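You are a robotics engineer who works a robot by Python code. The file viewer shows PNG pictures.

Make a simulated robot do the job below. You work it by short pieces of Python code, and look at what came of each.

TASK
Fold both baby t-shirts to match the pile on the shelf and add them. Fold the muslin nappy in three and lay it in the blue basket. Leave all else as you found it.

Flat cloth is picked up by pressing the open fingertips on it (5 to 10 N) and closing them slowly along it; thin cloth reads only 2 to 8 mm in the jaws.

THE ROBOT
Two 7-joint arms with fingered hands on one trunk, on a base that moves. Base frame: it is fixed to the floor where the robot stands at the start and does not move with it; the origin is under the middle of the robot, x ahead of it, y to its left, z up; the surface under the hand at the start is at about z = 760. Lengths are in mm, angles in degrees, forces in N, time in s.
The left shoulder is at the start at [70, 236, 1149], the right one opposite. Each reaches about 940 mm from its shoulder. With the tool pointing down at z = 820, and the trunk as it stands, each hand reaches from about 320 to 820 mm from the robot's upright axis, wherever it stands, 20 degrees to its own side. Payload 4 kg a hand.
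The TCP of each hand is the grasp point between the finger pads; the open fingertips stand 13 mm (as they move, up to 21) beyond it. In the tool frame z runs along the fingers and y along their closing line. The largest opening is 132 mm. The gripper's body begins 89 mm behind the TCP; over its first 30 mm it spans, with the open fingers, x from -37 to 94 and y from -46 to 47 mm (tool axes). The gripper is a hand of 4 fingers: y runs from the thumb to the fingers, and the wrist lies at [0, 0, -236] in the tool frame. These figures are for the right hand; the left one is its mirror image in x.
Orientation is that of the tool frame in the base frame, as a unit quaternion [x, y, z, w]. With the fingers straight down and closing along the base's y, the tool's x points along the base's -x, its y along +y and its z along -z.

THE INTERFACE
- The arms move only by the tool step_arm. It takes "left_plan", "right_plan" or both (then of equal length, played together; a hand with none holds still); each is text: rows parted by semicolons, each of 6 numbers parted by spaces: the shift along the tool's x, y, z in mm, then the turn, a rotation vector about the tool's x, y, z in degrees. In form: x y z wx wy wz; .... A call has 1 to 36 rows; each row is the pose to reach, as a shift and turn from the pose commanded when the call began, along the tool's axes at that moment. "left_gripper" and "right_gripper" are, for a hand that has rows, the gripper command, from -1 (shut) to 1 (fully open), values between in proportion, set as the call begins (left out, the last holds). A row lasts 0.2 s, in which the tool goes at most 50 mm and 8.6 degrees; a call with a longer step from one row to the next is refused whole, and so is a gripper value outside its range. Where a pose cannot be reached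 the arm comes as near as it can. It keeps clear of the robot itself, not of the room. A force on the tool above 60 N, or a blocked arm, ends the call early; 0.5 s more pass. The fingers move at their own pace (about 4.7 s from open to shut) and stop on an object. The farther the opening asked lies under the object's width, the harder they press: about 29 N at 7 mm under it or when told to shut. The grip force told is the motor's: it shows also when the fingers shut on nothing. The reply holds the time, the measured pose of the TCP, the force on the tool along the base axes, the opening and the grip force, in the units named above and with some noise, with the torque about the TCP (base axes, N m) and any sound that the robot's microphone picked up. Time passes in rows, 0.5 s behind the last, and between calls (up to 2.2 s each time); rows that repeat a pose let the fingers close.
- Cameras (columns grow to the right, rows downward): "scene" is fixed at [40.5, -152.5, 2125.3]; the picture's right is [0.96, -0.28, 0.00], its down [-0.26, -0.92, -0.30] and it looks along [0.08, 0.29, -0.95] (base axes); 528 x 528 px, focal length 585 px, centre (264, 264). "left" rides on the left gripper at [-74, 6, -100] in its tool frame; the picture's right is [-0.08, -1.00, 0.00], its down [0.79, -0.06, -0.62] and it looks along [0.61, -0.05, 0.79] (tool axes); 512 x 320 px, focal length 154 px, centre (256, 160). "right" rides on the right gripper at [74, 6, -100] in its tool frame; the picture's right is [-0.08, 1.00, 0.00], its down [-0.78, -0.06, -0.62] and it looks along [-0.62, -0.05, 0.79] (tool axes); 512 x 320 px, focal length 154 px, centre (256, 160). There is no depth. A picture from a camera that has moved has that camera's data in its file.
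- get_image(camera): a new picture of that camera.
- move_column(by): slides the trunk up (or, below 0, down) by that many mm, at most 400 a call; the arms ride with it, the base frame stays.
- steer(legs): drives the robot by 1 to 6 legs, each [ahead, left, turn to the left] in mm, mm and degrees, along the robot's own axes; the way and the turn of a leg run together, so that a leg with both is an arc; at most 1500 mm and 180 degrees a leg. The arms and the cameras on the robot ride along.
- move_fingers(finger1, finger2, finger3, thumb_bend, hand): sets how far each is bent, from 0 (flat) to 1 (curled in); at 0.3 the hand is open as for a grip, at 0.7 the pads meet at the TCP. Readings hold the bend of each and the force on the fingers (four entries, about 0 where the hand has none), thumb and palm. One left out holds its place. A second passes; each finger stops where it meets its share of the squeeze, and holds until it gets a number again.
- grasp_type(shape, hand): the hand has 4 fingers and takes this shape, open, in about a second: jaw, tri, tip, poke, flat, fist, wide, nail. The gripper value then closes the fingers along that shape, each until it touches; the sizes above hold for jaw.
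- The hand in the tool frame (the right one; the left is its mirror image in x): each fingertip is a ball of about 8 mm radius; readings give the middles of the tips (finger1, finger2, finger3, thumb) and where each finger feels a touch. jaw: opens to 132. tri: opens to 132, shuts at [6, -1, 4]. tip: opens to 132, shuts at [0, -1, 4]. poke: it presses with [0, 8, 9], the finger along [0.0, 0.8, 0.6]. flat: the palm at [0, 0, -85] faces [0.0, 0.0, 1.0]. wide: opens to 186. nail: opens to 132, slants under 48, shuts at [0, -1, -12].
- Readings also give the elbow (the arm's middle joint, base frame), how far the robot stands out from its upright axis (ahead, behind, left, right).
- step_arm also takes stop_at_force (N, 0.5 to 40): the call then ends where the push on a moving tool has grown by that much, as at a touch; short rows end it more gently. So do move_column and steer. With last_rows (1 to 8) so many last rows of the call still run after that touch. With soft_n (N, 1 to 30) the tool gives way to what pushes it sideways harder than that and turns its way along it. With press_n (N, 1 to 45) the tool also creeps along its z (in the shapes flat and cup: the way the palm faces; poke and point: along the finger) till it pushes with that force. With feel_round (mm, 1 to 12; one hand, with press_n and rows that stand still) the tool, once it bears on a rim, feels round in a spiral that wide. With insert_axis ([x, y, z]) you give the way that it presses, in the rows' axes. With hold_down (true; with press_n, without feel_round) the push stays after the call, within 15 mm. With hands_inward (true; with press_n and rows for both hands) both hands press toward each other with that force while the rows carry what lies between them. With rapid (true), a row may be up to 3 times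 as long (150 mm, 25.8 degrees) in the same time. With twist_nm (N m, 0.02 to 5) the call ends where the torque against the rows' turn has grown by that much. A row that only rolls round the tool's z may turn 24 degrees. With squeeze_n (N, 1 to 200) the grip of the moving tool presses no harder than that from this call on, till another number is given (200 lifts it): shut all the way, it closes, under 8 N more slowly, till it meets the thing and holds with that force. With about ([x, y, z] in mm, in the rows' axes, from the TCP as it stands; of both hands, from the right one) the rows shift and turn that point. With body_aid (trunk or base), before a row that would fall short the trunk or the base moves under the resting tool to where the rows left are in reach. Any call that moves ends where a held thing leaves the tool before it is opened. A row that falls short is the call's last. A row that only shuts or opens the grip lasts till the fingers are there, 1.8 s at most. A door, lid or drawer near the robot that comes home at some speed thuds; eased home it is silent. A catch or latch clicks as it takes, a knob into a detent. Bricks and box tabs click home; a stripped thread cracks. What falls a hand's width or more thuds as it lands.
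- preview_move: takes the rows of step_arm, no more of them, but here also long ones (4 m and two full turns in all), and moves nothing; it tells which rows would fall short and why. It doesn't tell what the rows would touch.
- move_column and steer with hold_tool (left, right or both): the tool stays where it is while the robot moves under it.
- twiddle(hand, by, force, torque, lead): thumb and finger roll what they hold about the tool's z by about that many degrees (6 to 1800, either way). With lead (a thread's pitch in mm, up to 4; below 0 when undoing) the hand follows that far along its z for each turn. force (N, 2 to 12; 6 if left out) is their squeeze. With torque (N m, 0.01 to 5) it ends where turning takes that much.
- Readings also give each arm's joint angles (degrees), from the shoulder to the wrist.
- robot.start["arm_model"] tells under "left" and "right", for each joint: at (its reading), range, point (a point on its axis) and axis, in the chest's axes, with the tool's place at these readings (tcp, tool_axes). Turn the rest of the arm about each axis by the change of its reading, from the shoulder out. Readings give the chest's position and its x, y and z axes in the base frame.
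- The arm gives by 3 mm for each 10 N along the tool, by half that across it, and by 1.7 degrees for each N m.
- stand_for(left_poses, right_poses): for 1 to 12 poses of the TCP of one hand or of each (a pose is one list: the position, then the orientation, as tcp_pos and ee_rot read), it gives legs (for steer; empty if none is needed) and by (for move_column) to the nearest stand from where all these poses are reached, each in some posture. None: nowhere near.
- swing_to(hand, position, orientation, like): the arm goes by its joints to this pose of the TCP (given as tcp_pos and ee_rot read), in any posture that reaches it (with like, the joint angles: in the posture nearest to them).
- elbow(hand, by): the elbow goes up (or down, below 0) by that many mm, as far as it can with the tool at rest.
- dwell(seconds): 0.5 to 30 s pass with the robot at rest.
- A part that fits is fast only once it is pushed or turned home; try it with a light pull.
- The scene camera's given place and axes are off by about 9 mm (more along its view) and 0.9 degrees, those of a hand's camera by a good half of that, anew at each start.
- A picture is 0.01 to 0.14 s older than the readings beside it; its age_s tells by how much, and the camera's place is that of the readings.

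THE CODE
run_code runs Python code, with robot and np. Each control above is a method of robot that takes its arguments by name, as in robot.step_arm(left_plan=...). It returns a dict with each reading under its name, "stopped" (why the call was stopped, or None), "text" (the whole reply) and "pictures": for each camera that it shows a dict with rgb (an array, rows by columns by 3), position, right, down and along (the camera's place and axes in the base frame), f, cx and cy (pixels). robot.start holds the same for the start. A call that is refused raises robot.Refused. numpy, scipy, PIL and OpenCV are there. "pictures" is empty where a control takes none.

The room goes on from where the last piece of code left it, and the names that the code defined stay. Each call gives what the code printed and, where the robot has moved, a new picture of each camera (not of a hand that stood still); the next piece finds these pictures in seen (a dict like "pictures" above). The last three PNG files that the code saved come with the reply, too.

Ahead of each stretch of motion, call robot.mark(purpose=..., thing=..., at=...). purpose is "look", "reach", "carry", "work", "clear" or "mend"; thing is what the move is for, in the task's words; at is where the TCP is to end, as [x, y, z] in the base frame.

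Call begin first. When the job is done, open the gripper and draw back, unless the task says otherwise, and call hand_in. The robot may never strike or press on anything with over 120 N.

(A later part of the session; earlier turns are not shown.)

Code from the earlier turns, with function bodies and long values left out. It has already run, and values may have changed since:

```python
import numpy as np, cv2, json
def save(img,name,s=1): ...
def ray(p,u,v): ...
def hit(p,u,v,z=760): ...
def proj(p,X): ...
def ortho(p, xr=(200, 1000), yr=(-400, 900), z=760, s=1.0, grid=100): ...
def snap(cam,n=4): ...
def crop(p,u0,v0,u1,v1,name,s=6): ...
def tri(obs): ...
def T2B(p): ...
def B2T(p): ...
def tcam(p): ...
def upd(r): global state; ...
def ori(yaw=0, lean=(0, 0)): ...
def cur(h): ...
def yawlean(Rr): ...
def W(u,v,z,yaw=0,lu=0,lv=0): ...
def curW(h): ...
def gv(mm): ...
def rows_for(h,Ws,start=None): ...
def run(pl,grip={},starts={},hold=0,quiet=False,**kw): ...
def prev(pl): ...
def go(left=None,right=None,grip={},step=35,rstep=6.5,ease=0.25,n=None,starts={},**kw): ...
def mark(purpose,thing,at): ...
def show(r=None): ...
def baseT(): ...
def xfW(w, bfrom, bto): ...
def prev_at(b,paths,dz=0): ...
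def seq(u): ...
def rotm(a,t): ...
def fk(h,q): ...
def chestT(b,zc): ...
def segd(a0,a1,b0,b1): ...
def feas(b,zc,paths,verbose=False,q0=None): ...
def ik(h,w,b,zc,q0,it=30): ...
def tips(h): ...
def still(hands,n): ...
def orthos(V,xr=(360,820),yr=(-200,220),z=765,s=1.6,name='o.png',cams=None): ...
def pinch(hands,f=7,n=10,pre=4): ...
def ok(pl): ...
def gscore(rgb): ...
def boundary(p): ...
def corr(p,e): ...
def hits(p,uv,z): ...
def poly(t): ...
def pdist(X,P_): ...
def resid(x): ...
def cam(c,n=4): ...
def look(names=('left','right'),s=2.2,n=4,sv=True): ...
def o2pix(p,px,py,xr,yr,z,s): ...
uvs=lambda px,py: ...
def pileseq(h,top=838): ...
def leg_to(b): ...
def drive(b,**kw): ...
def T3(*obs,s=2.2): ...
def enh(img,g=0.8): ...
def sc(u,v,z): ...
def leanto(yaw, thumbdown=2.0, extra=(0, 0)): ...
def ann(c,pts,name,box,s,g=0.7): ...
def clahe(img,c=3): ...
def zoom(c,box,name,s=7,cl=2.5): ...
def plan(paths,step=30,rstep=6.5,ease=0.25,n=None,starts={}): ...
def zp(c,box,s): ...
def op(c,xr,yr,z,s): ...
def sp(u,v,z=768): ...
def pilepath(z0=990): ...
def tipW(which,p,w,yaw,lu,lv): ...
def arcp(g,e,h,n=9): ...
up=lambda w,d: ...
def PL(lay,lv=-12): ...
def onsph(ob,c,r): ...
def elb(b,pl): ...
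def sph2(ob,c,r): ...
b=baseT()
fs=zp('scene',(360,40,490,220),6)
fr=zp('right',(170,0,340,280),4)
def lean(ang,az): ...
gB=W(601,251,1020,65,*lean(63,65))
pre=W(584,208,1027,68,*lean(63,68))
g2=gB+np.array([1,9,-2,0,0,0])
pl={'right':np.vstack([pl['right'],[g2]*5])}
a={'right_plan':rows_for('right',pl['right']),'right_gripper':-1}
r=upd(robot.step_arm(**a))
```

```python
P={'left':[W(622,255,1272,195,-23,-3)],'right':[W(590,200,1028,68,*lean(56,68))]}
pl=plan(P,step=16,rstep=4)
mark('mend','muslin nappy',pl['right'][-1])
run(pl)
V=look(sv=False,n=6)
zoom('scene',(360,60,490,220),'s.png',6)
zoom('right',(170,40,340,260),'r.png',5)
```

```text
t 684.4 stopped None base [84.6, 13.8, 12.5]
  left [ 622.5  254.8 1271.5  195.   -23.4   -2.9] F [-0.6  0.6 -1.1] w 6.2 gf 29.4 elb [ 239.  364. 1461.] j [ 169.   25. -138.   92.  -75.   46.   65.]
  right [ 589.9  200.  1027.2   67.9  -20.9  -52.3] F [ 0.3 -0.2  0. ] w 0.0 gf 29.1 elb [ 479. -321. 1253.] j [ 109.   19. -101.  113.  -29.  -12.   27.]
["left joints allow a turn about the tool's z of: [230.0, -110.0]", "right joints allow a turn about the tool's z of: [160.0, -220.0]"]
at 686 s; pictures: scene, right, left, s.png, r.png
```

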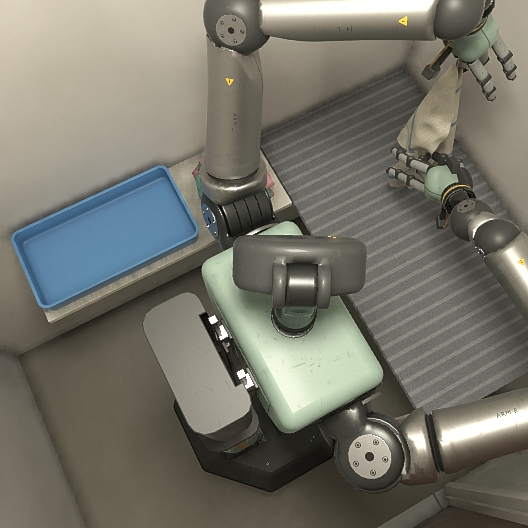

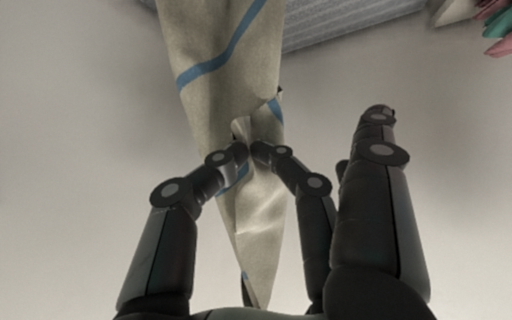

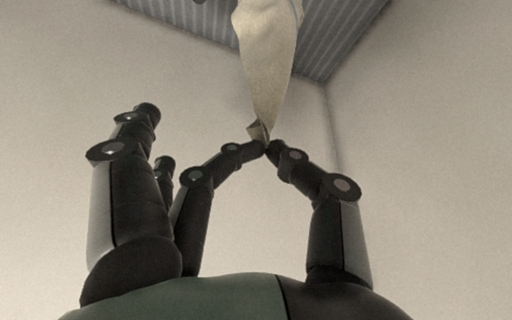

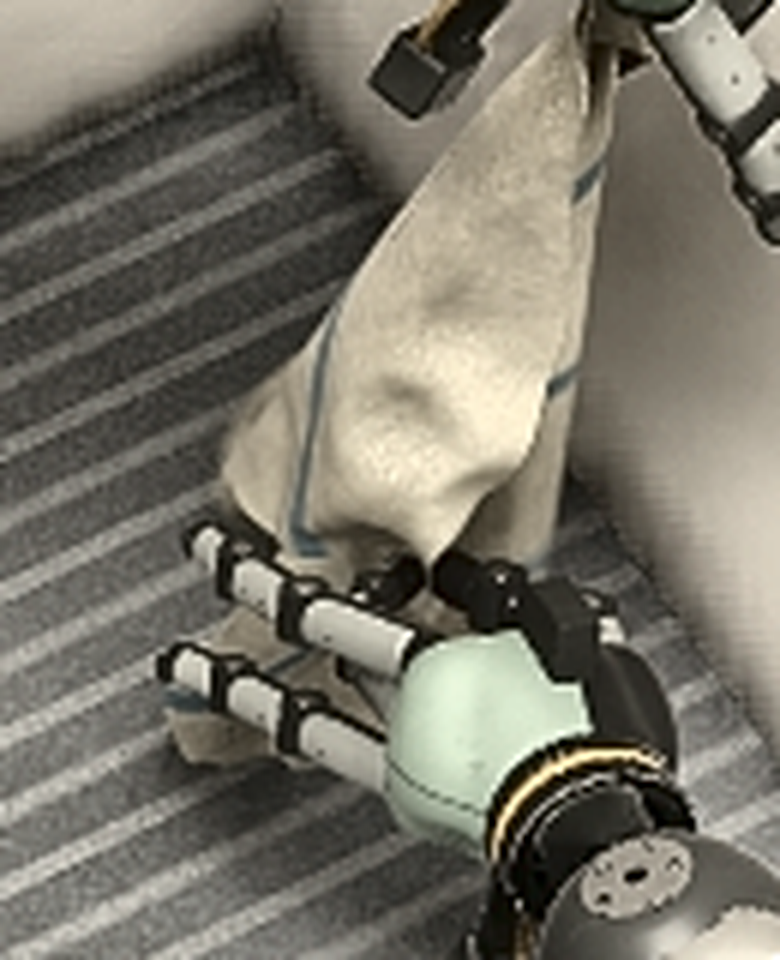

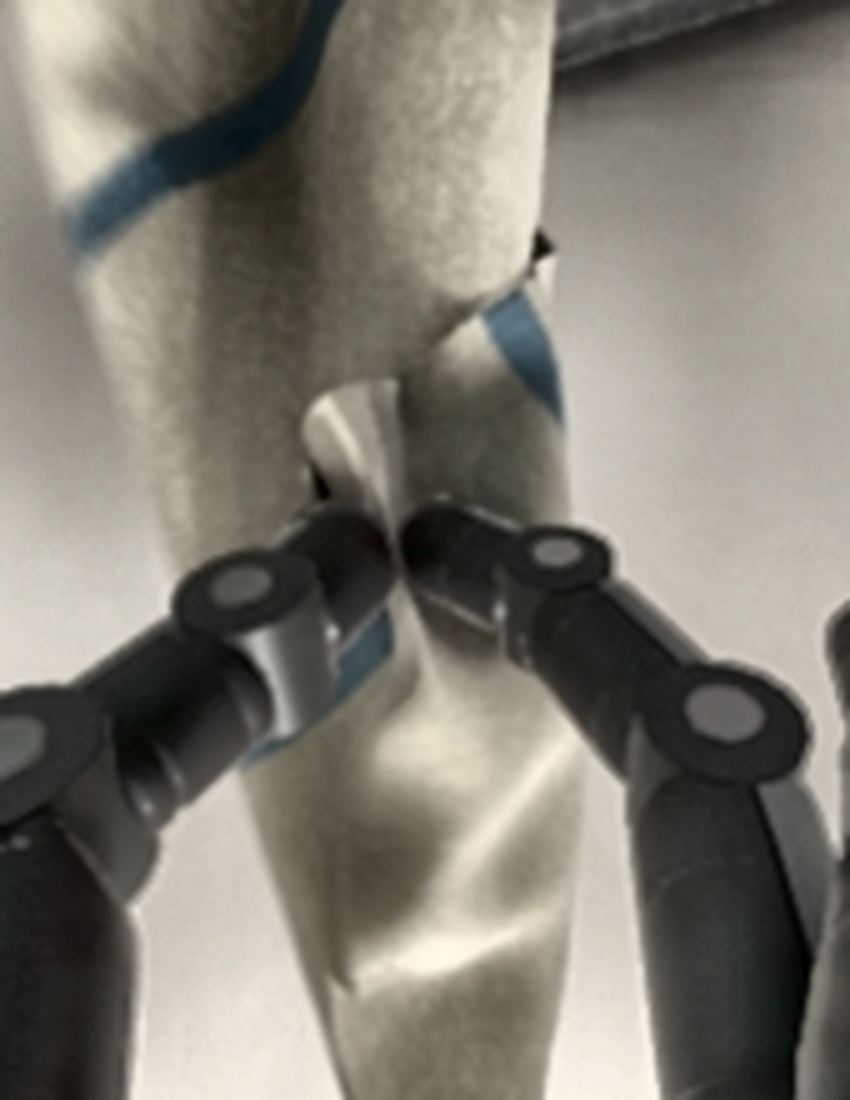

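```python
Lp=[];Rp=[]
A0=curW('left'); B0=curW('right')
for t,th in [(0.33,38),(0.66,66),(1,90)]:
    A=A0+(W(715,140,1205,95,-22,0)-A0)*t
    r=[248,246,246][len(Lp)]
    Bw=B0+(W(715,-106,1205,90,-22,-6)-B0)*t
    Bw[1]=A[1]-r*np.sin(np.radians(th)); Bw[2]=A[2]-r*np.cos(np.radians(th))
    Lp.append(A); Rp.append(Bw)
pl=plan({'left':Lp,'right':Rp},step=24,rstep=6)
print(np.linalg.norm(pl['left'][:,:3]-pl['right'][:,:3],axis=1).round(),len(pl['left']))
print(feas(b,1148.5,pl),ok(pl),elb(b,pl)); print(np.array(Lp),np.array(Rp))
```

```text
[252. 252. 252. 252. 251. 250. 249. 249. 249. 249. 248. 247. 247. 247. 246. 246. 246. 246. 246. 246. 246. 246. 246. 246.] 24
(np.float64(0.0), 4, 256) True {'left': (np.float64(289.0), np.float64(366.0), array([ 344.,  289., 1434.]), 4), 'right': (np.float64(-398.0), np.float64(-301.0), array([ 352., -301., 1430.]), 19)}
[[ 653.   216.9 1249.6  162.   -22.9   -1.9]
 [ 683.6  179.  1227.6  129.   -22.5   -1. ]
 [ 715.   140.  1205.    95.   -22.     0. ]] [[ 631.2   64.2 1054.1   75.2  -21.3  -37.1]
 [ 672.5  -45.7 1127.6   82.5  -21.6  -21.8]
 [ 715.  -106.  1205.    90.   -22.    -6. ]]
at 687 s; pictures: scene
```

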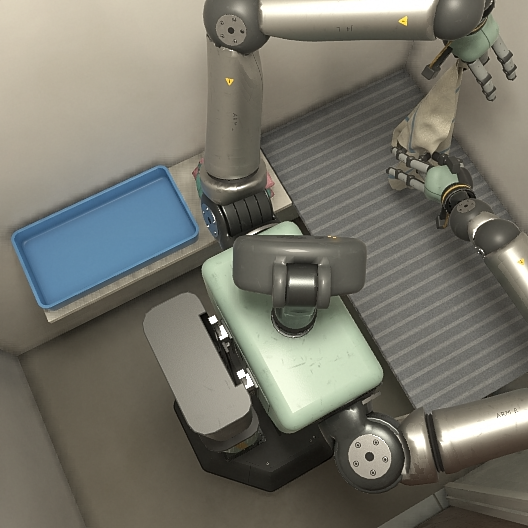

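```python
mark('work','muslin nappy',pl['right'][-1])
run(pl)
V=look(['scene','left','right'])
```

```text
t 693.3 stopped None base [84.6, 13.7, 12.5]
  left [ 714.   139.9 1205.4   94.8  -22.1   -0. ] F [-1.1 -1.1 -0.7] w 6.4 gf 28.8 elb [ 341.  295. 1437.] j [ 151.   14. -130.   80.  -68.   42.  -25.]
  right [ 715.6 -105.5 1206.3   90.   -22.1   -6. ] F [ 0.6  1.5 -0.1] w 0.0 gf 28.8 elb [ 360. -308. 1422.] j [ 146.   16. -121.   78.  -71.   39.  -28.]
["left joints allow a turn about the tool's z of: [160.0, -200.0]", "right joints allow a turn about the tool's z of: [200.0, -160.0]"]
at 693 s; pictures: scene, right, left, scene.png, left.png, right.png
```

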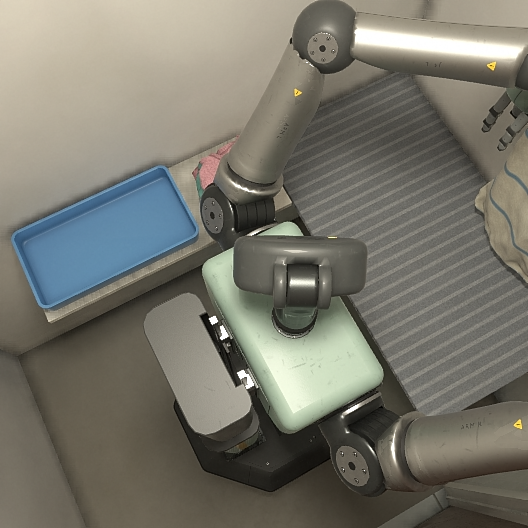

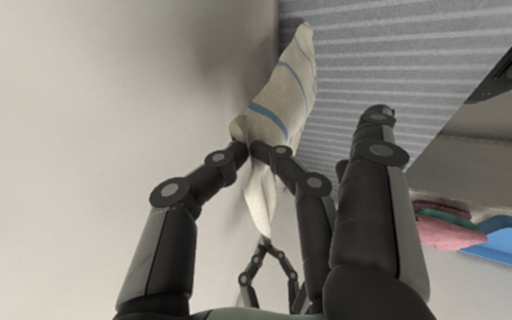

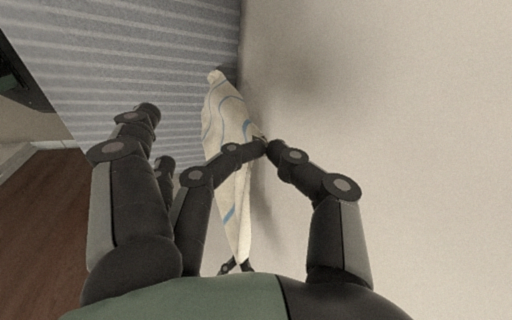

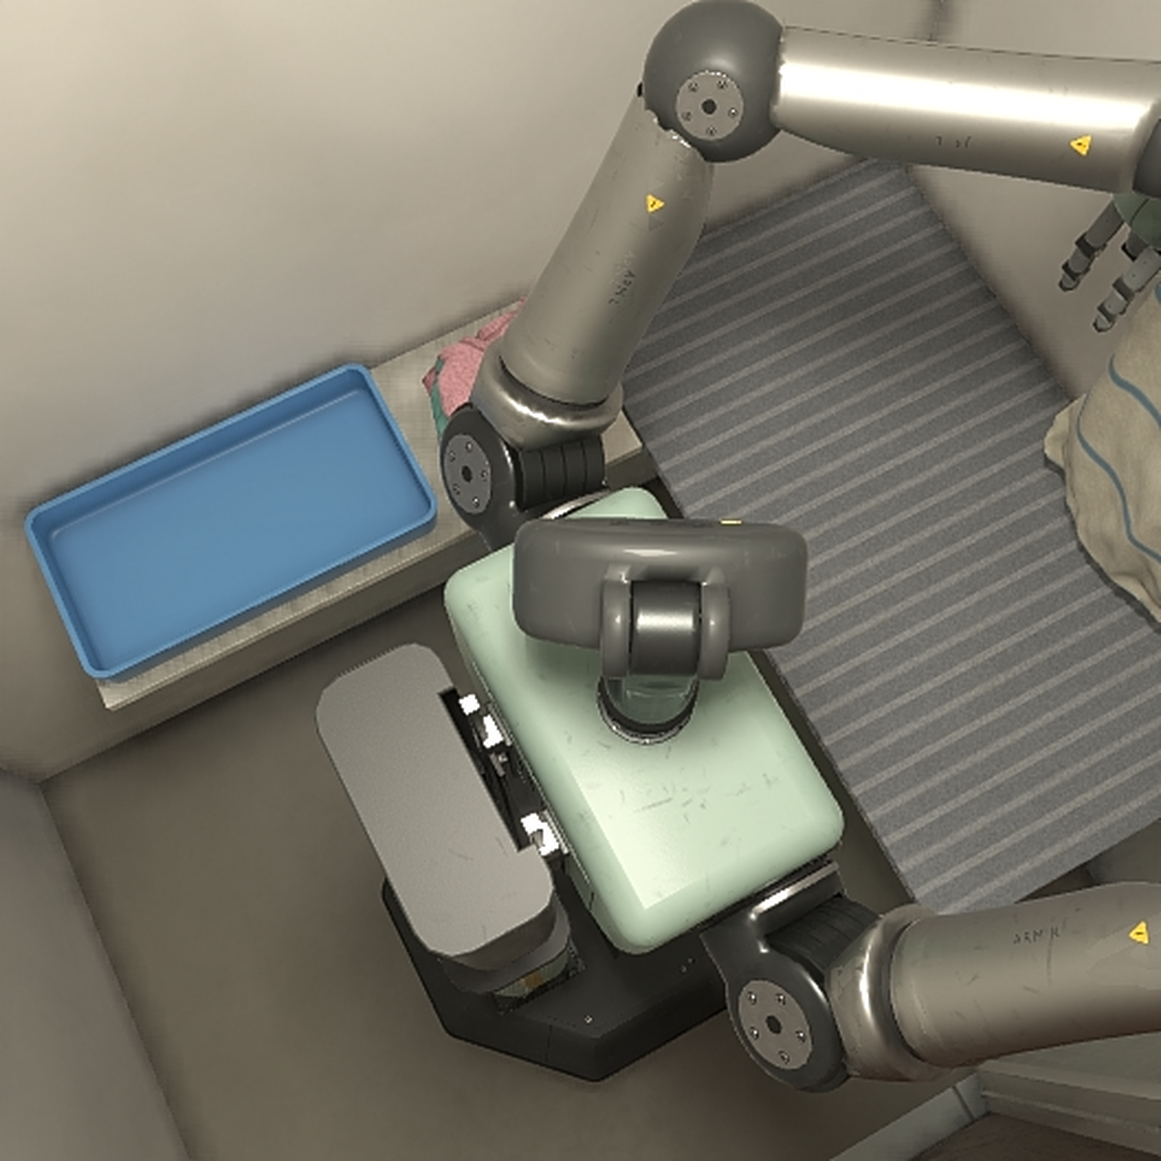

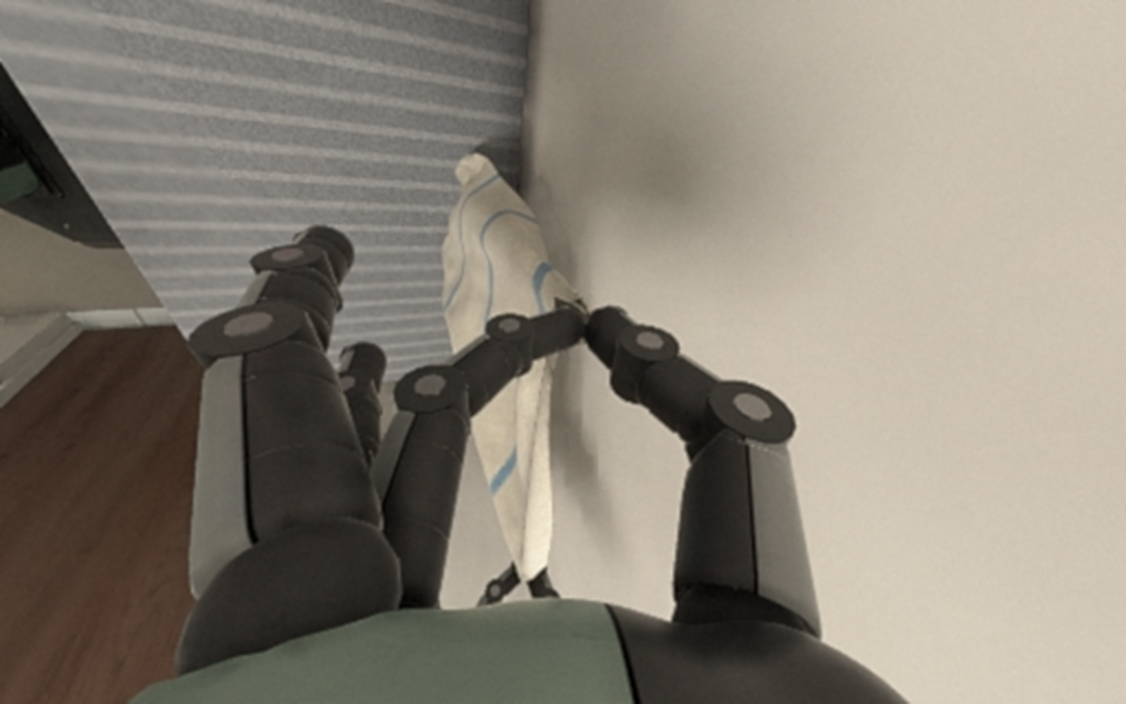

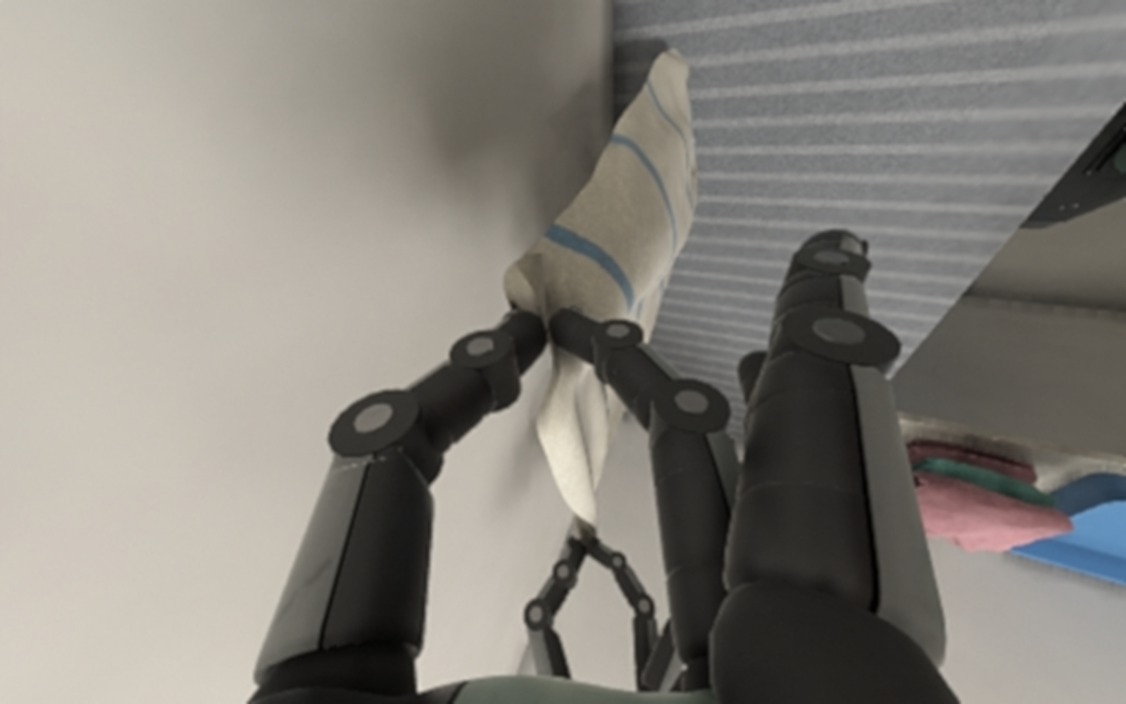

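```python
V=look(sv=False,n=6)
zoom('left',(180,50,290,280),'l.png',5)
zoom('right',(210,0,340,250),'r.png',5)
zoom('scene',(450,120,528,310),'s.png',6)
```

```text
at 693 s; pictures: l.png, r.png, s.png
```

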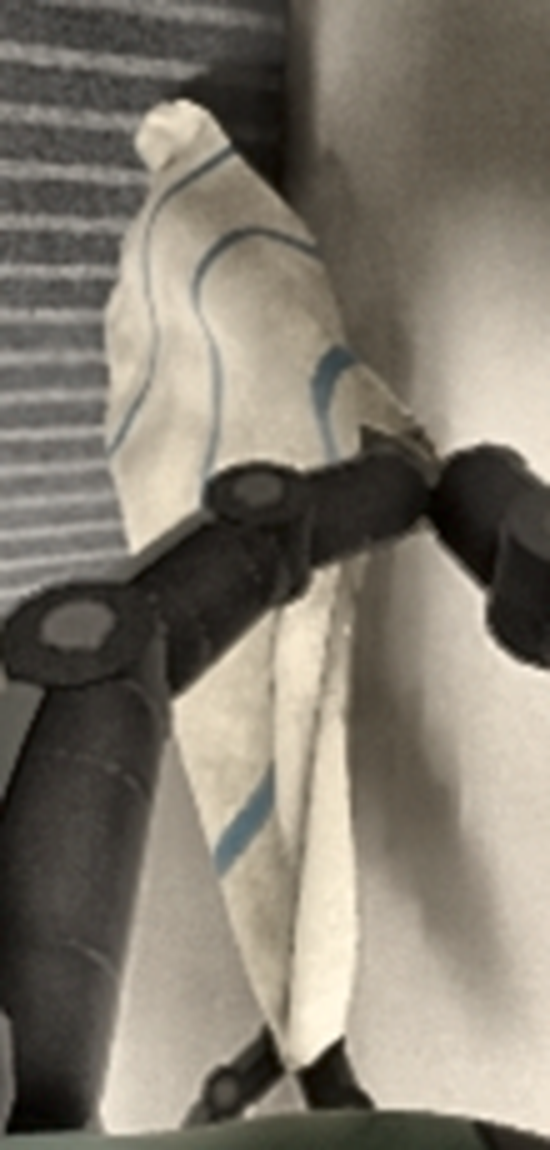

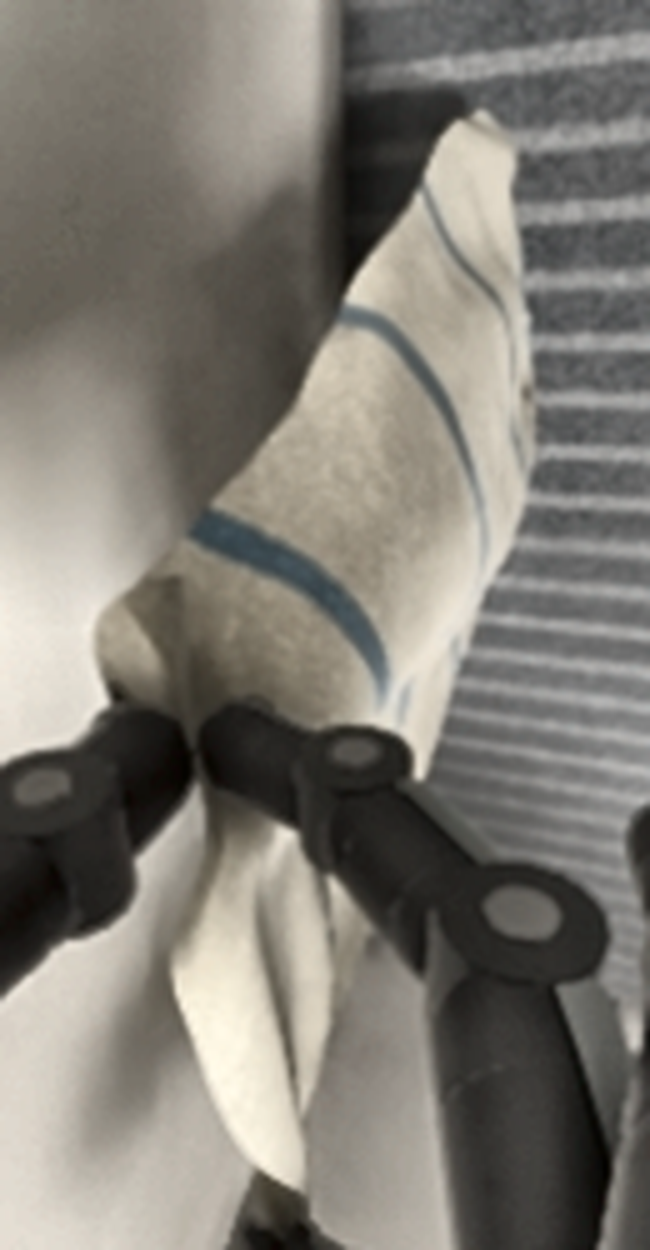

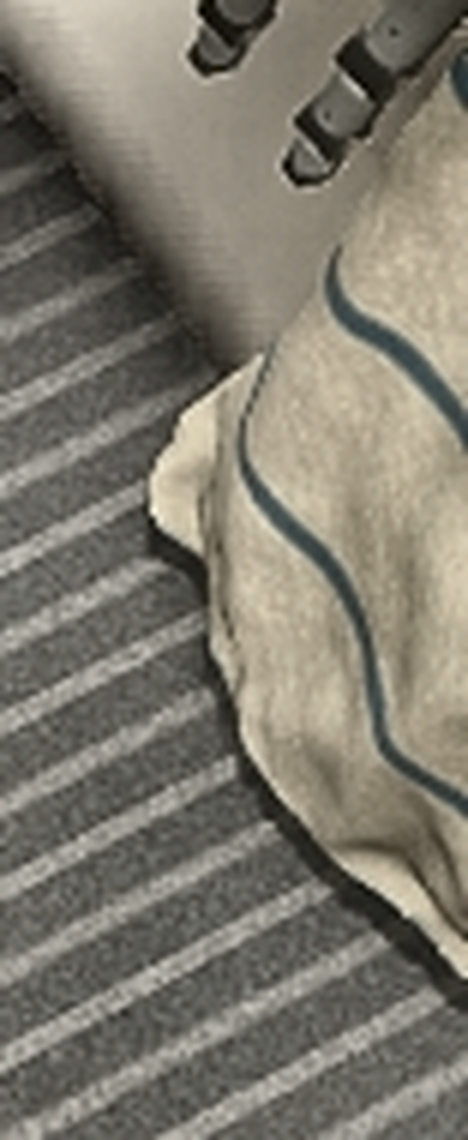

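```python
fl=zp('left',(180,50,290,280),5); fr=zp('right',(210,0,340,250),5); fs=zp('scene',(450,120,528,310),6)
print('D tip',tri([fs(150,490),fl(138,135)]),tri([fs(200,550),fl(155,170)]),tri([fs(190,405),fl(180,100)]))
print('s3 left',tri([fs(262,360),fl(232,152)]),tri([fs(242,450),fl(152,215)]))
print('s3 mid',tri([fs(385,750),fl(112,450)]),tri([fs(385,750),fr(510,330)]))
print('bottom mid',tri([fs(240,740),fl(105,330)]),tri([fs(240,740),fr(535,420)]))
for z in (765,790): print(z,hit(*fl(180,100),z),hit(*fr(480,110),z),hit(*fs(150,490),z),hit(*fs(240,740),z))
```

```text
D tip (array([724.8, 112. , 840.7]), [3.6, 3.6]) (array([738.7,  87.4, 816.5]), [0.7, 0.7]) (array([744. , 131.9, 864.1]), [0.5, 0.5])
s3 left (array([756.9, 123. , 907.8]), [3.8, 3.8]) (array([720.9,  94.7, 916.8]), [1.6, 1.6])
s3 mid (array([696.9, -29.2, 917.8]), [1.1, 1.1]) (array([722.8, -45.5, 850.4]), [25.4, 25.4])
bottom mid (array([700.3,   6.5, 837. ]), [6.4, 6.4]) (array([705.3,   1.4, 800.7]), [14.7, 14.7])
765 [762.4 113.4 765. ] [ 750.9 -143.9  765. ] [763.9 130.2 765. ] [732.8  19.2 765. ]
790 [757.9 118.  790. ] [ 747.2 -145.8  790. ] [750.  124.9 790. ] [719.4  16.  790. ]
at 693 s; pictures: none, as the robot has not moved
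```

```python
prof=[(700,1145,-19),(625,1095,-14),(545,1040,-8),(470,955,-2),(415,855,5)]
yl=[90,84,78,73,70]
P={'left':[W(u,137,z,y,l) for (u,z,l),y in zip(prof,yl)],'right':[W(u,-103,z,90,l,-4) for u,z,l in prof]}
pl=plan(P,step=28)
print(len(pl['left']),feas(b,1148.5,pl),ok(pl),elb(b,pl))
if ok(pl):
    mark('work','muslin nappy',pl['right'][-1])
    run(pl)
    V=look(['scene','left','right'])
```

```text
23 (np.float64(0.0), 6, 246) True {'left': (np.float64(291.0), np.float64(397.0), array([ 426.,  394., 1292.]), 6), 'right': (np.float64(-392.0), np.float64(-300.0), array([ 442., -386., 1282.]), 7)}
t 698.5 stopped None base [84.6, 13.8, 12.5]
  left [414.1 137.6 854.6  69.9   5.   -0.1] F [-0.1 -0.8  0.1] w 6.4 gf 28.6 elb [ 424.  383. 1315.] j [ 125.   29. -125.  140.  -56.   13.   -7.]
  right [ 415.3 -105.1  854.5   90.     4.9   -3.9] F [ 0.5 -0.   0.4] w 0.0 gf 29.2 elb [ 439. -383. 1293.] j [ 120.   29. -119.  139.  -57.   11.   16.]
["left joints allow a turn about the tool's z of: [160.0, -180.0]", "right joints allow a turn about the tool's z of: [150.0, -190.0]"]
at 698 s; pictures: scene, right, left, scene.png, left.png, right.png
```

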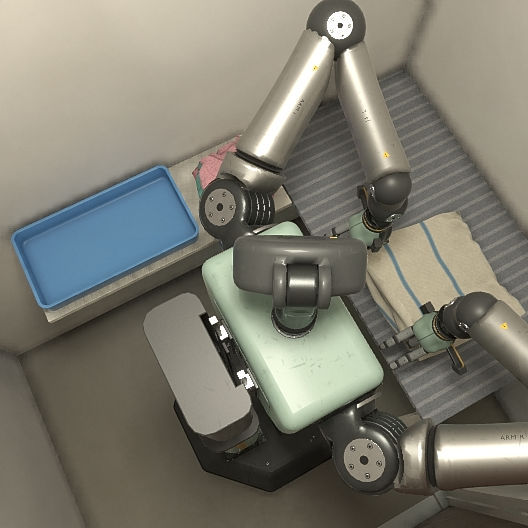

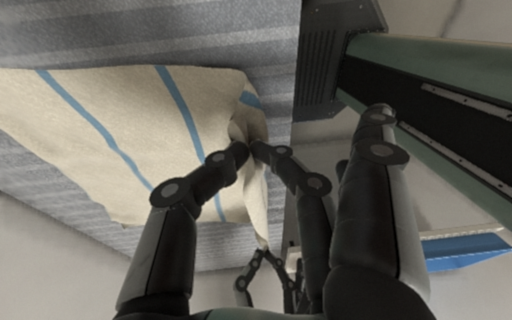

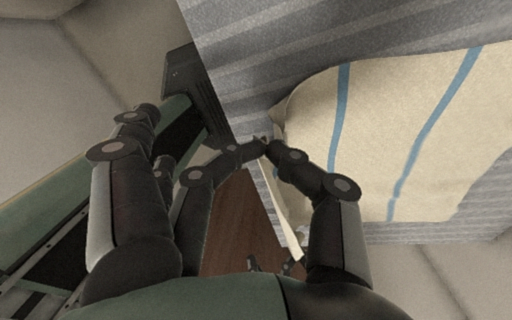

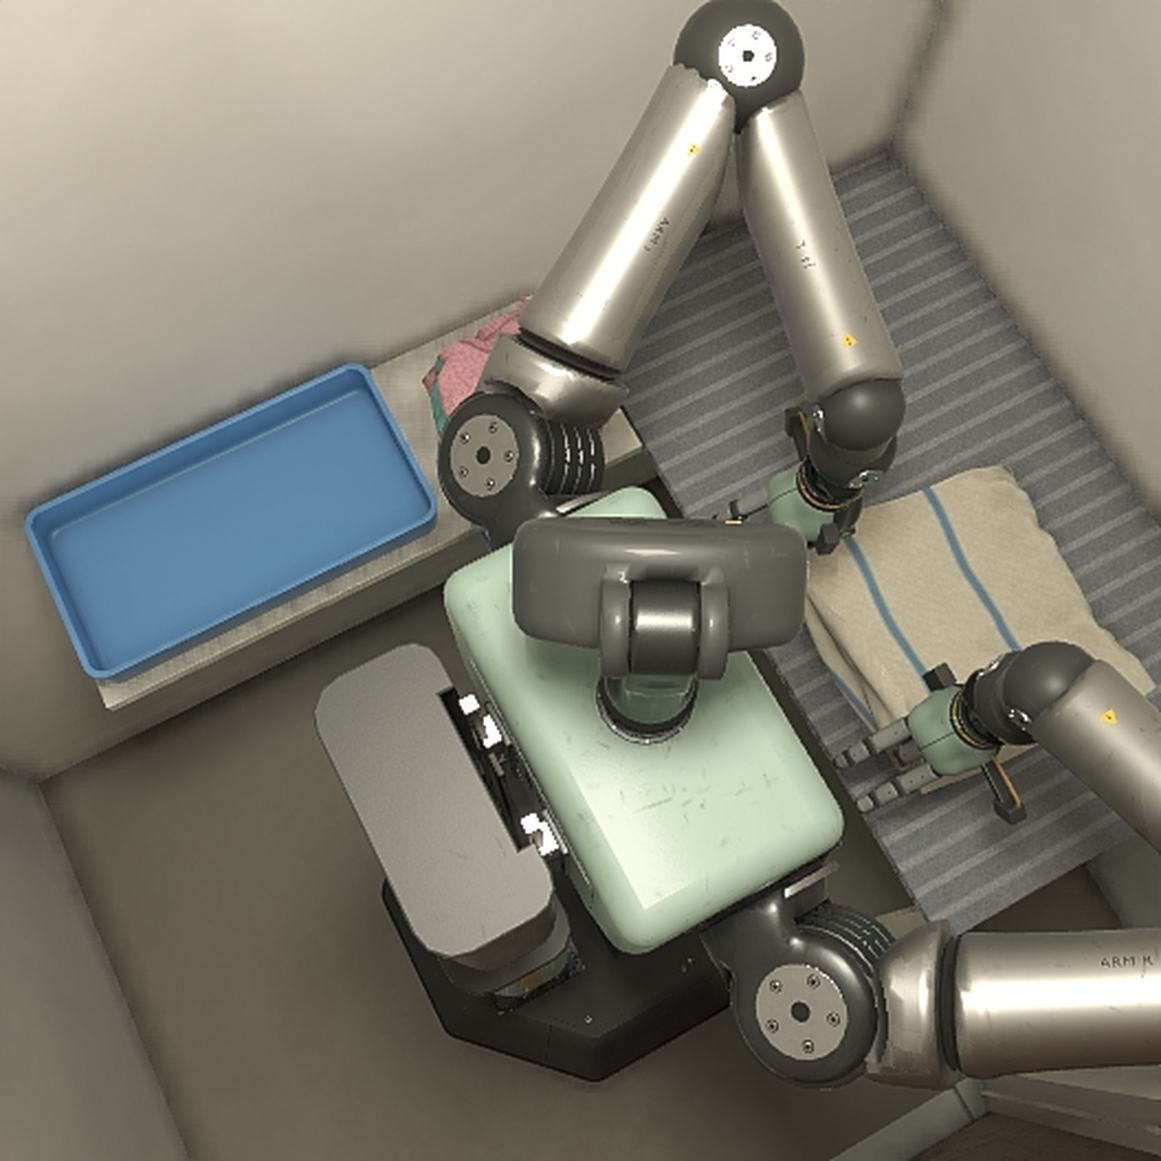

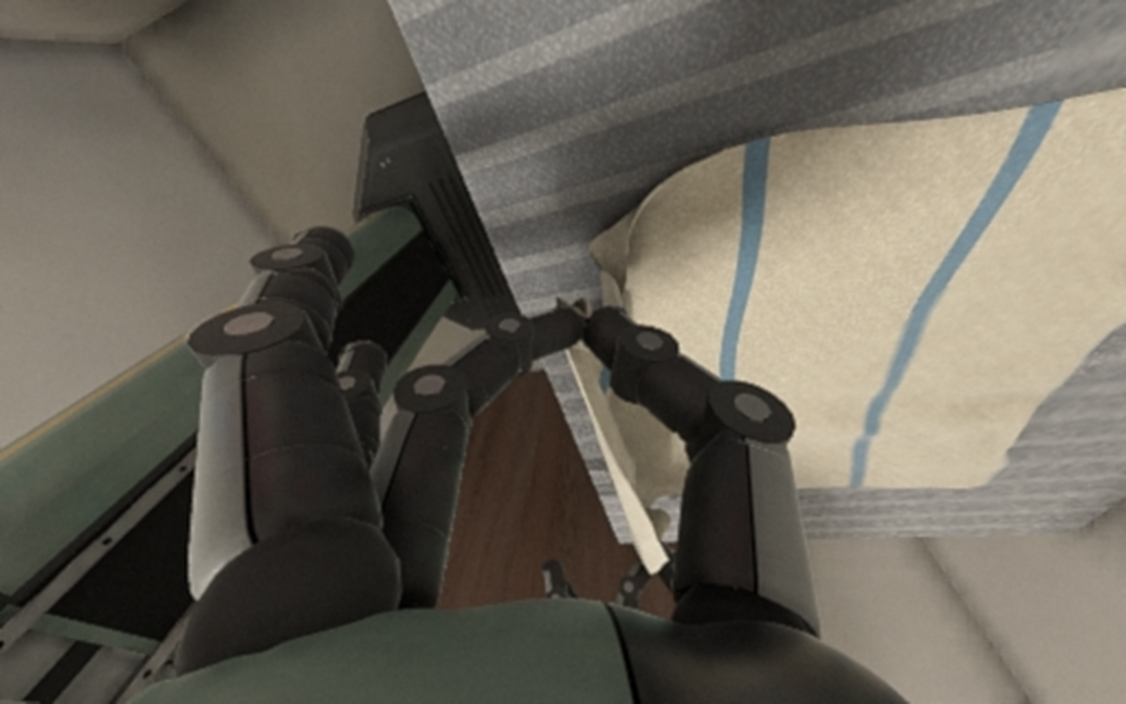

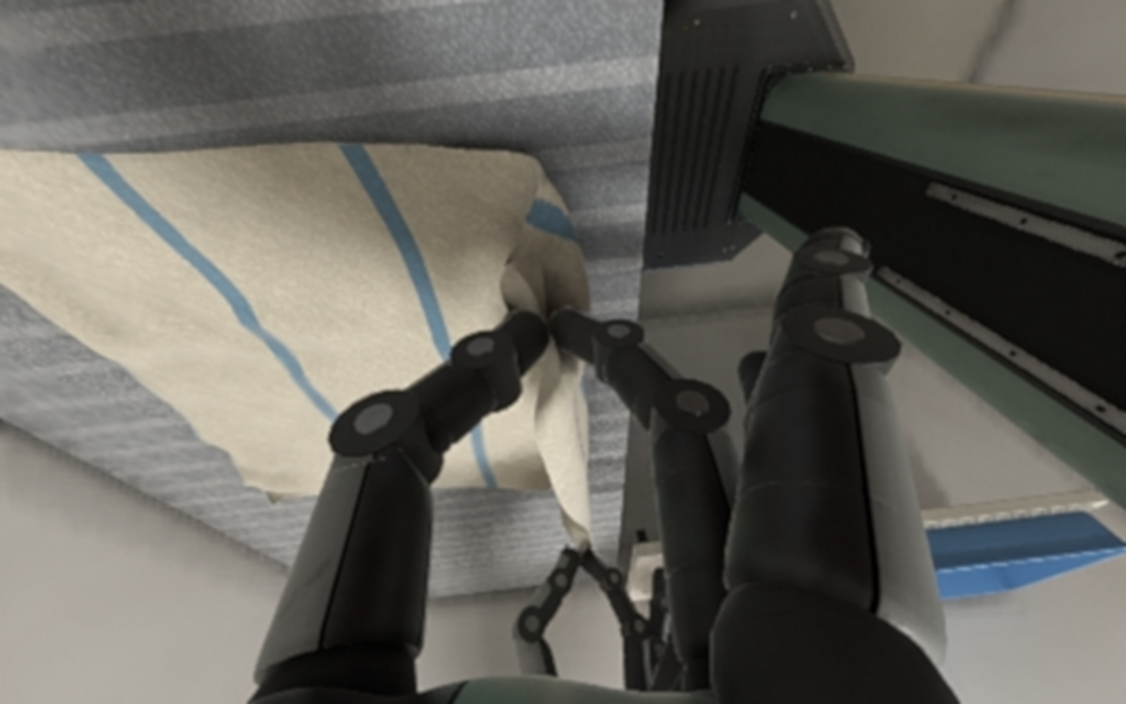

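```python
orthos(V,(360,780),(-200,220),763,1.5,'o.png',cams=['left','scene','right'])
H=lambda c,x,y,z=763: hit(V[c],x/2.2,y/2.2,z).round()
print('R stripes',H('right',92,153),H('right',352,145),H('right',530,155),H('right',490,487),H('right',275,500),H('right',245,487))
print('L stripes',H('left',1048,102),H('left',758,140),H('left',856,487),H('left',985,486))
print('S',[H('scene',*p) for p in [(1002,465),(928,488),(1037,520),(1090,615),(1150,680),(845,535),(1015,650),(925,680)]])
```

```text
R stripes [ 601. -160.  763.] [ 495. -153.  763.] [ 417. -141.  763.] [507. 176. 763.] [724. 147. 763.] [733. 116. 763.]
L stripes [613. 145. 763.] [504. 161. 763.] [ 609. -158.  763.] [ 709. -167.  763.]
S [array([706., 132., 763.]), array([616., 148., 763.]), array([703.,  57., 763.]), array([692., -64., 763.]), array([ 707., -156.,  763.]), array([502., 143., 763.]), array([596., -59., 763.]), array([490., -41., 763.])]
at 698 s; pictures: o.png
```

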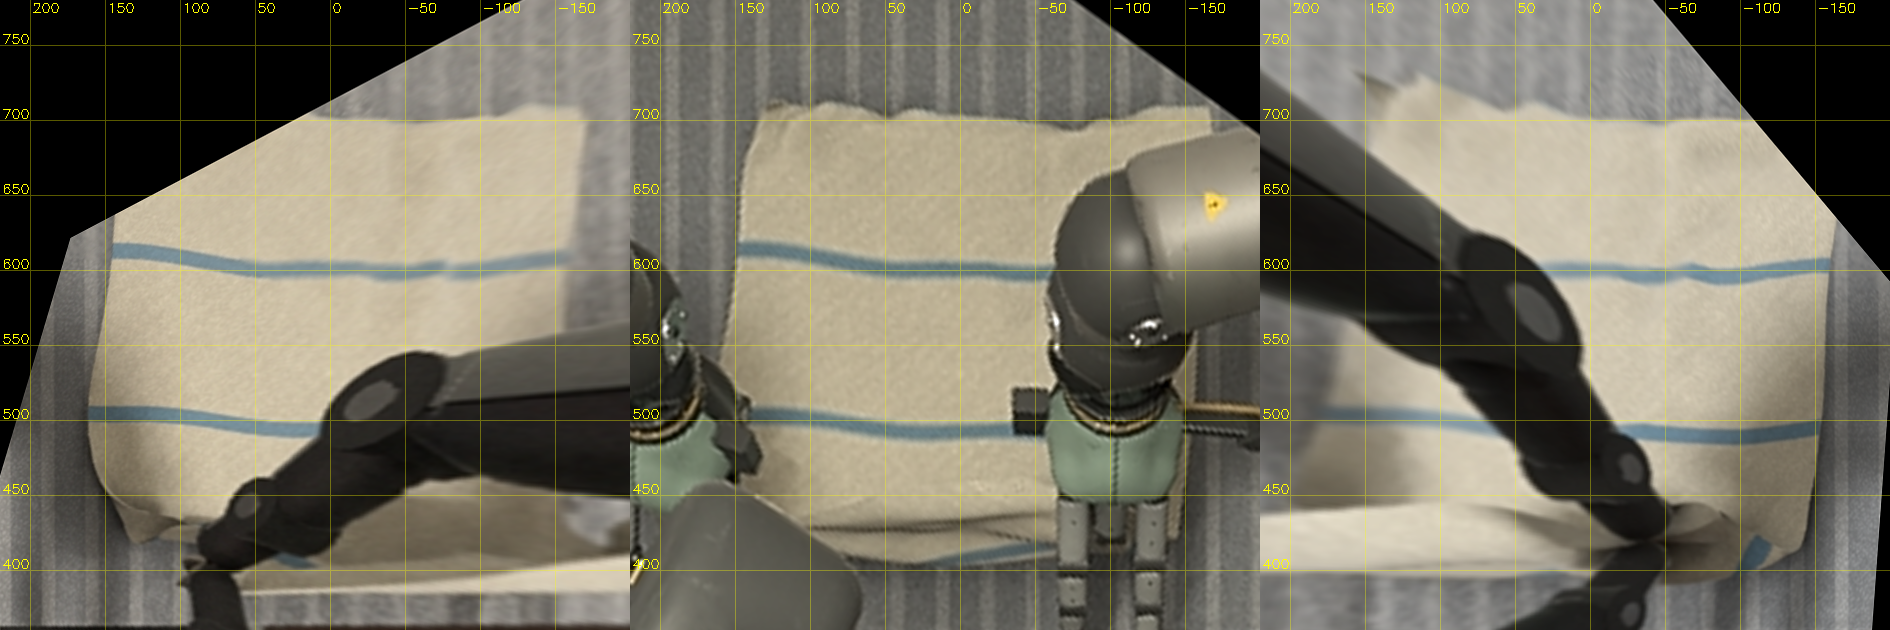

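```python
P={'left':[W(455,130,864,55,3),W(505,120,845,38,0),W(540,115,800,25,0,-1)],
   'right':[W(450,-111,858,90,3,-3),W(492,-121,838,90,1,-1),W(522,-126,798,90,1,0)]}
pl=plan(P,step=20,rstep=6)
print(len(pl['left']),feas(b,1148.5,pl),ok(pl),elb(b,pl))
if ok(pl):
    mark('work','muslin nappy',pl['right'][-1])
    run(pl)
    V=look(['left','right'])
    orthos(V,(360,780),(-200,220),766,1.5,'o.png',cams=['left','scene','right'])
```

```text
11 (np.float64(0.0), 6, 237) True {'left': (np.float64(348.0), np.float64(393.0), array([ 465.,  348., 1249.]), 6), 'right': (np.float64(-388.0), np.float64(-368.0), array([ 464., -368., 1246.]), 7)}
t 700.9 stopped None base [84.6, 13.8, 12.5]
  left [540.8 115.2 800.1  25.    0.2  -1.1] F [-0.4 -0.5 -0.2] w 6.4 gf 29.0 elb [ 465.  335. 1274.] j [ 116.   21. -129.  116.  -55.   10.  -66.]
  right [ 522.4 -125.7  798.7   90.1    0.6   -0.1] F [ 0.5 -0.2  0.2] w 0.0 gf 28.7 elb [ 463. -363. 1260.] j [ 113.   25. -126.  120.  -58.    7.   -1.]
["left joints allow a turn about the tool's z of: [110.0, -240.0]", "right joints allow a turn about the tool's z of: [180.0, -170.0]"]
at 701 s; pictures: scene, right, left, left.png, right.png, o.png
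```

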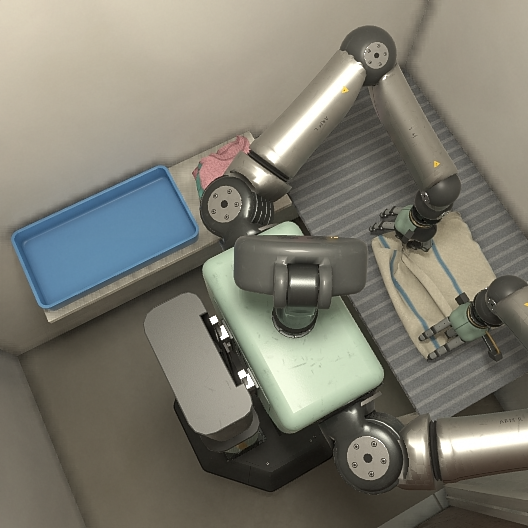

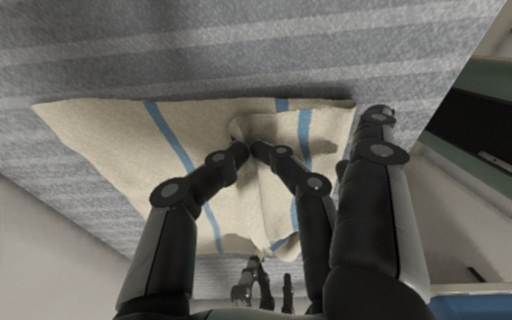

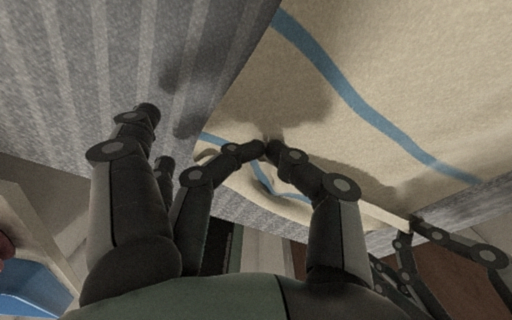

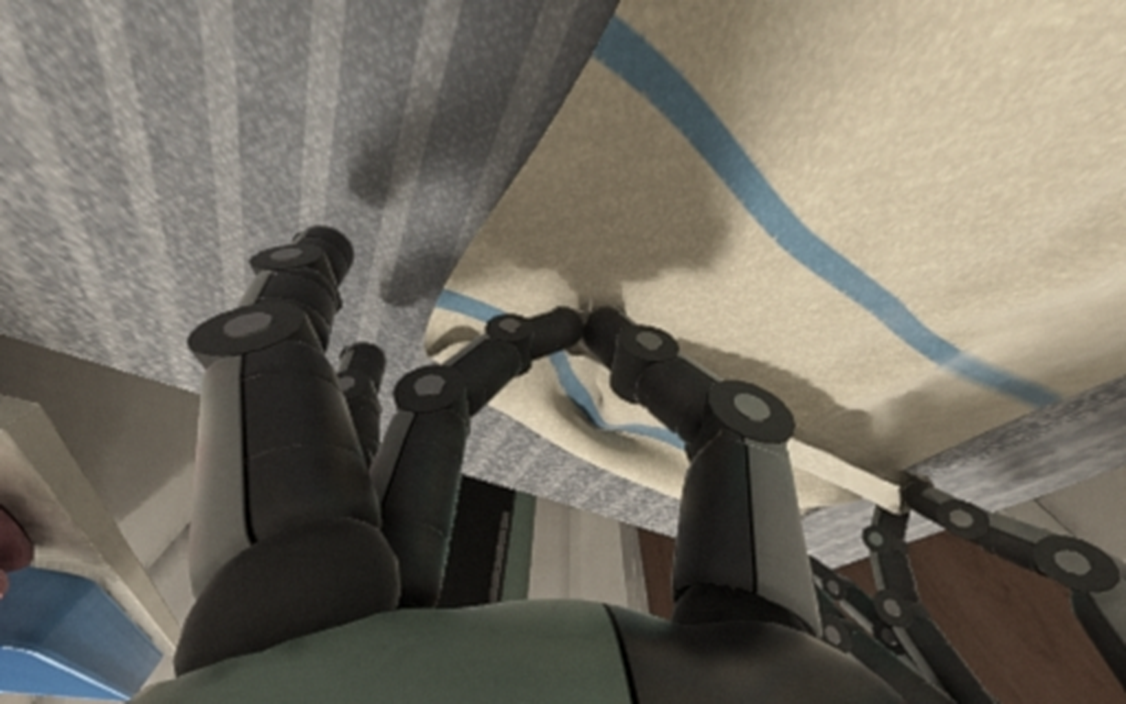

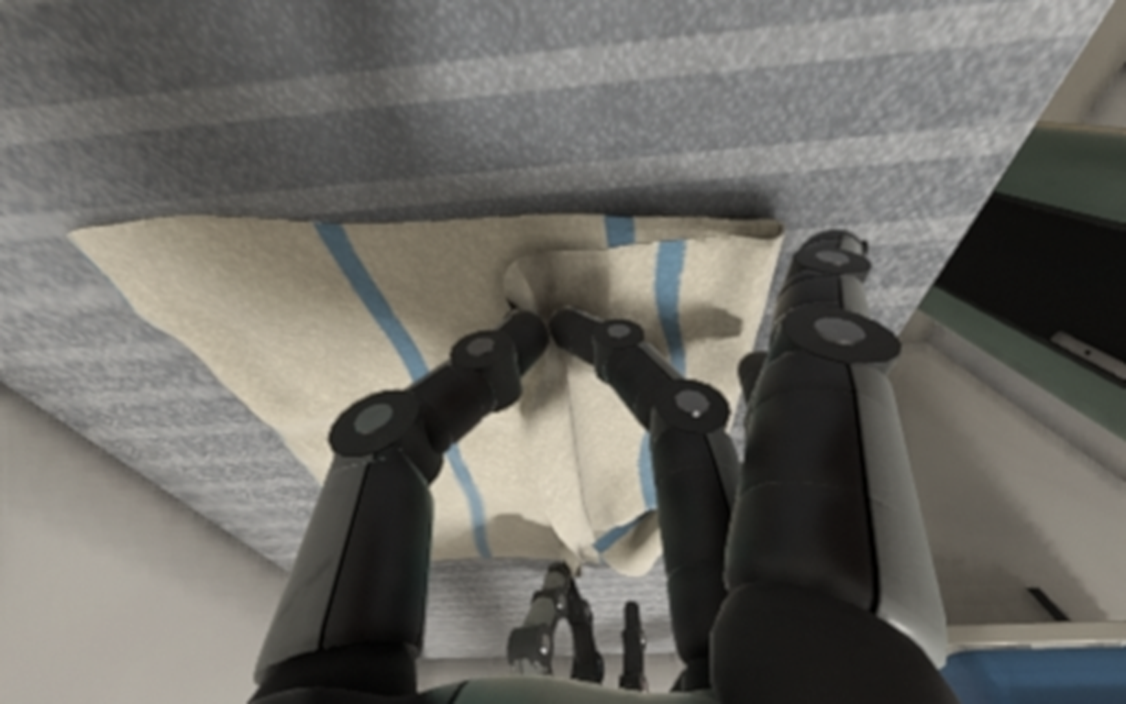

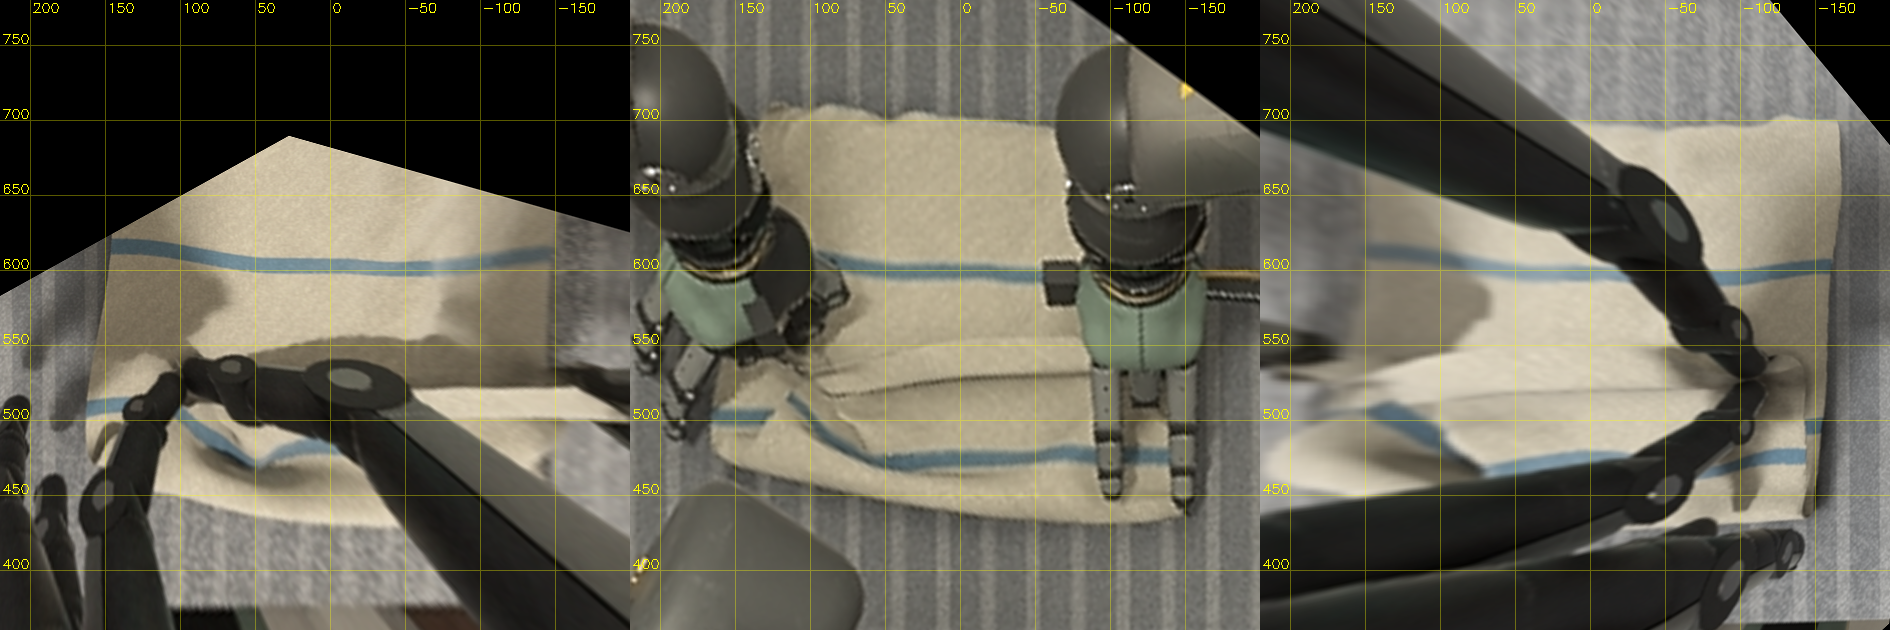

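```python
V=look(sv=False,n=8)
zoom('left',(180,110,380,240),'l.png',6,2.0)
zoom('right',(230,215,320,280),'r.png',12,2.0)
zoom('scene',(360,200,460,300),'s.png',10,2.0)
```

```text
at 701 s; pictures: l.png, r.png, s.png
```

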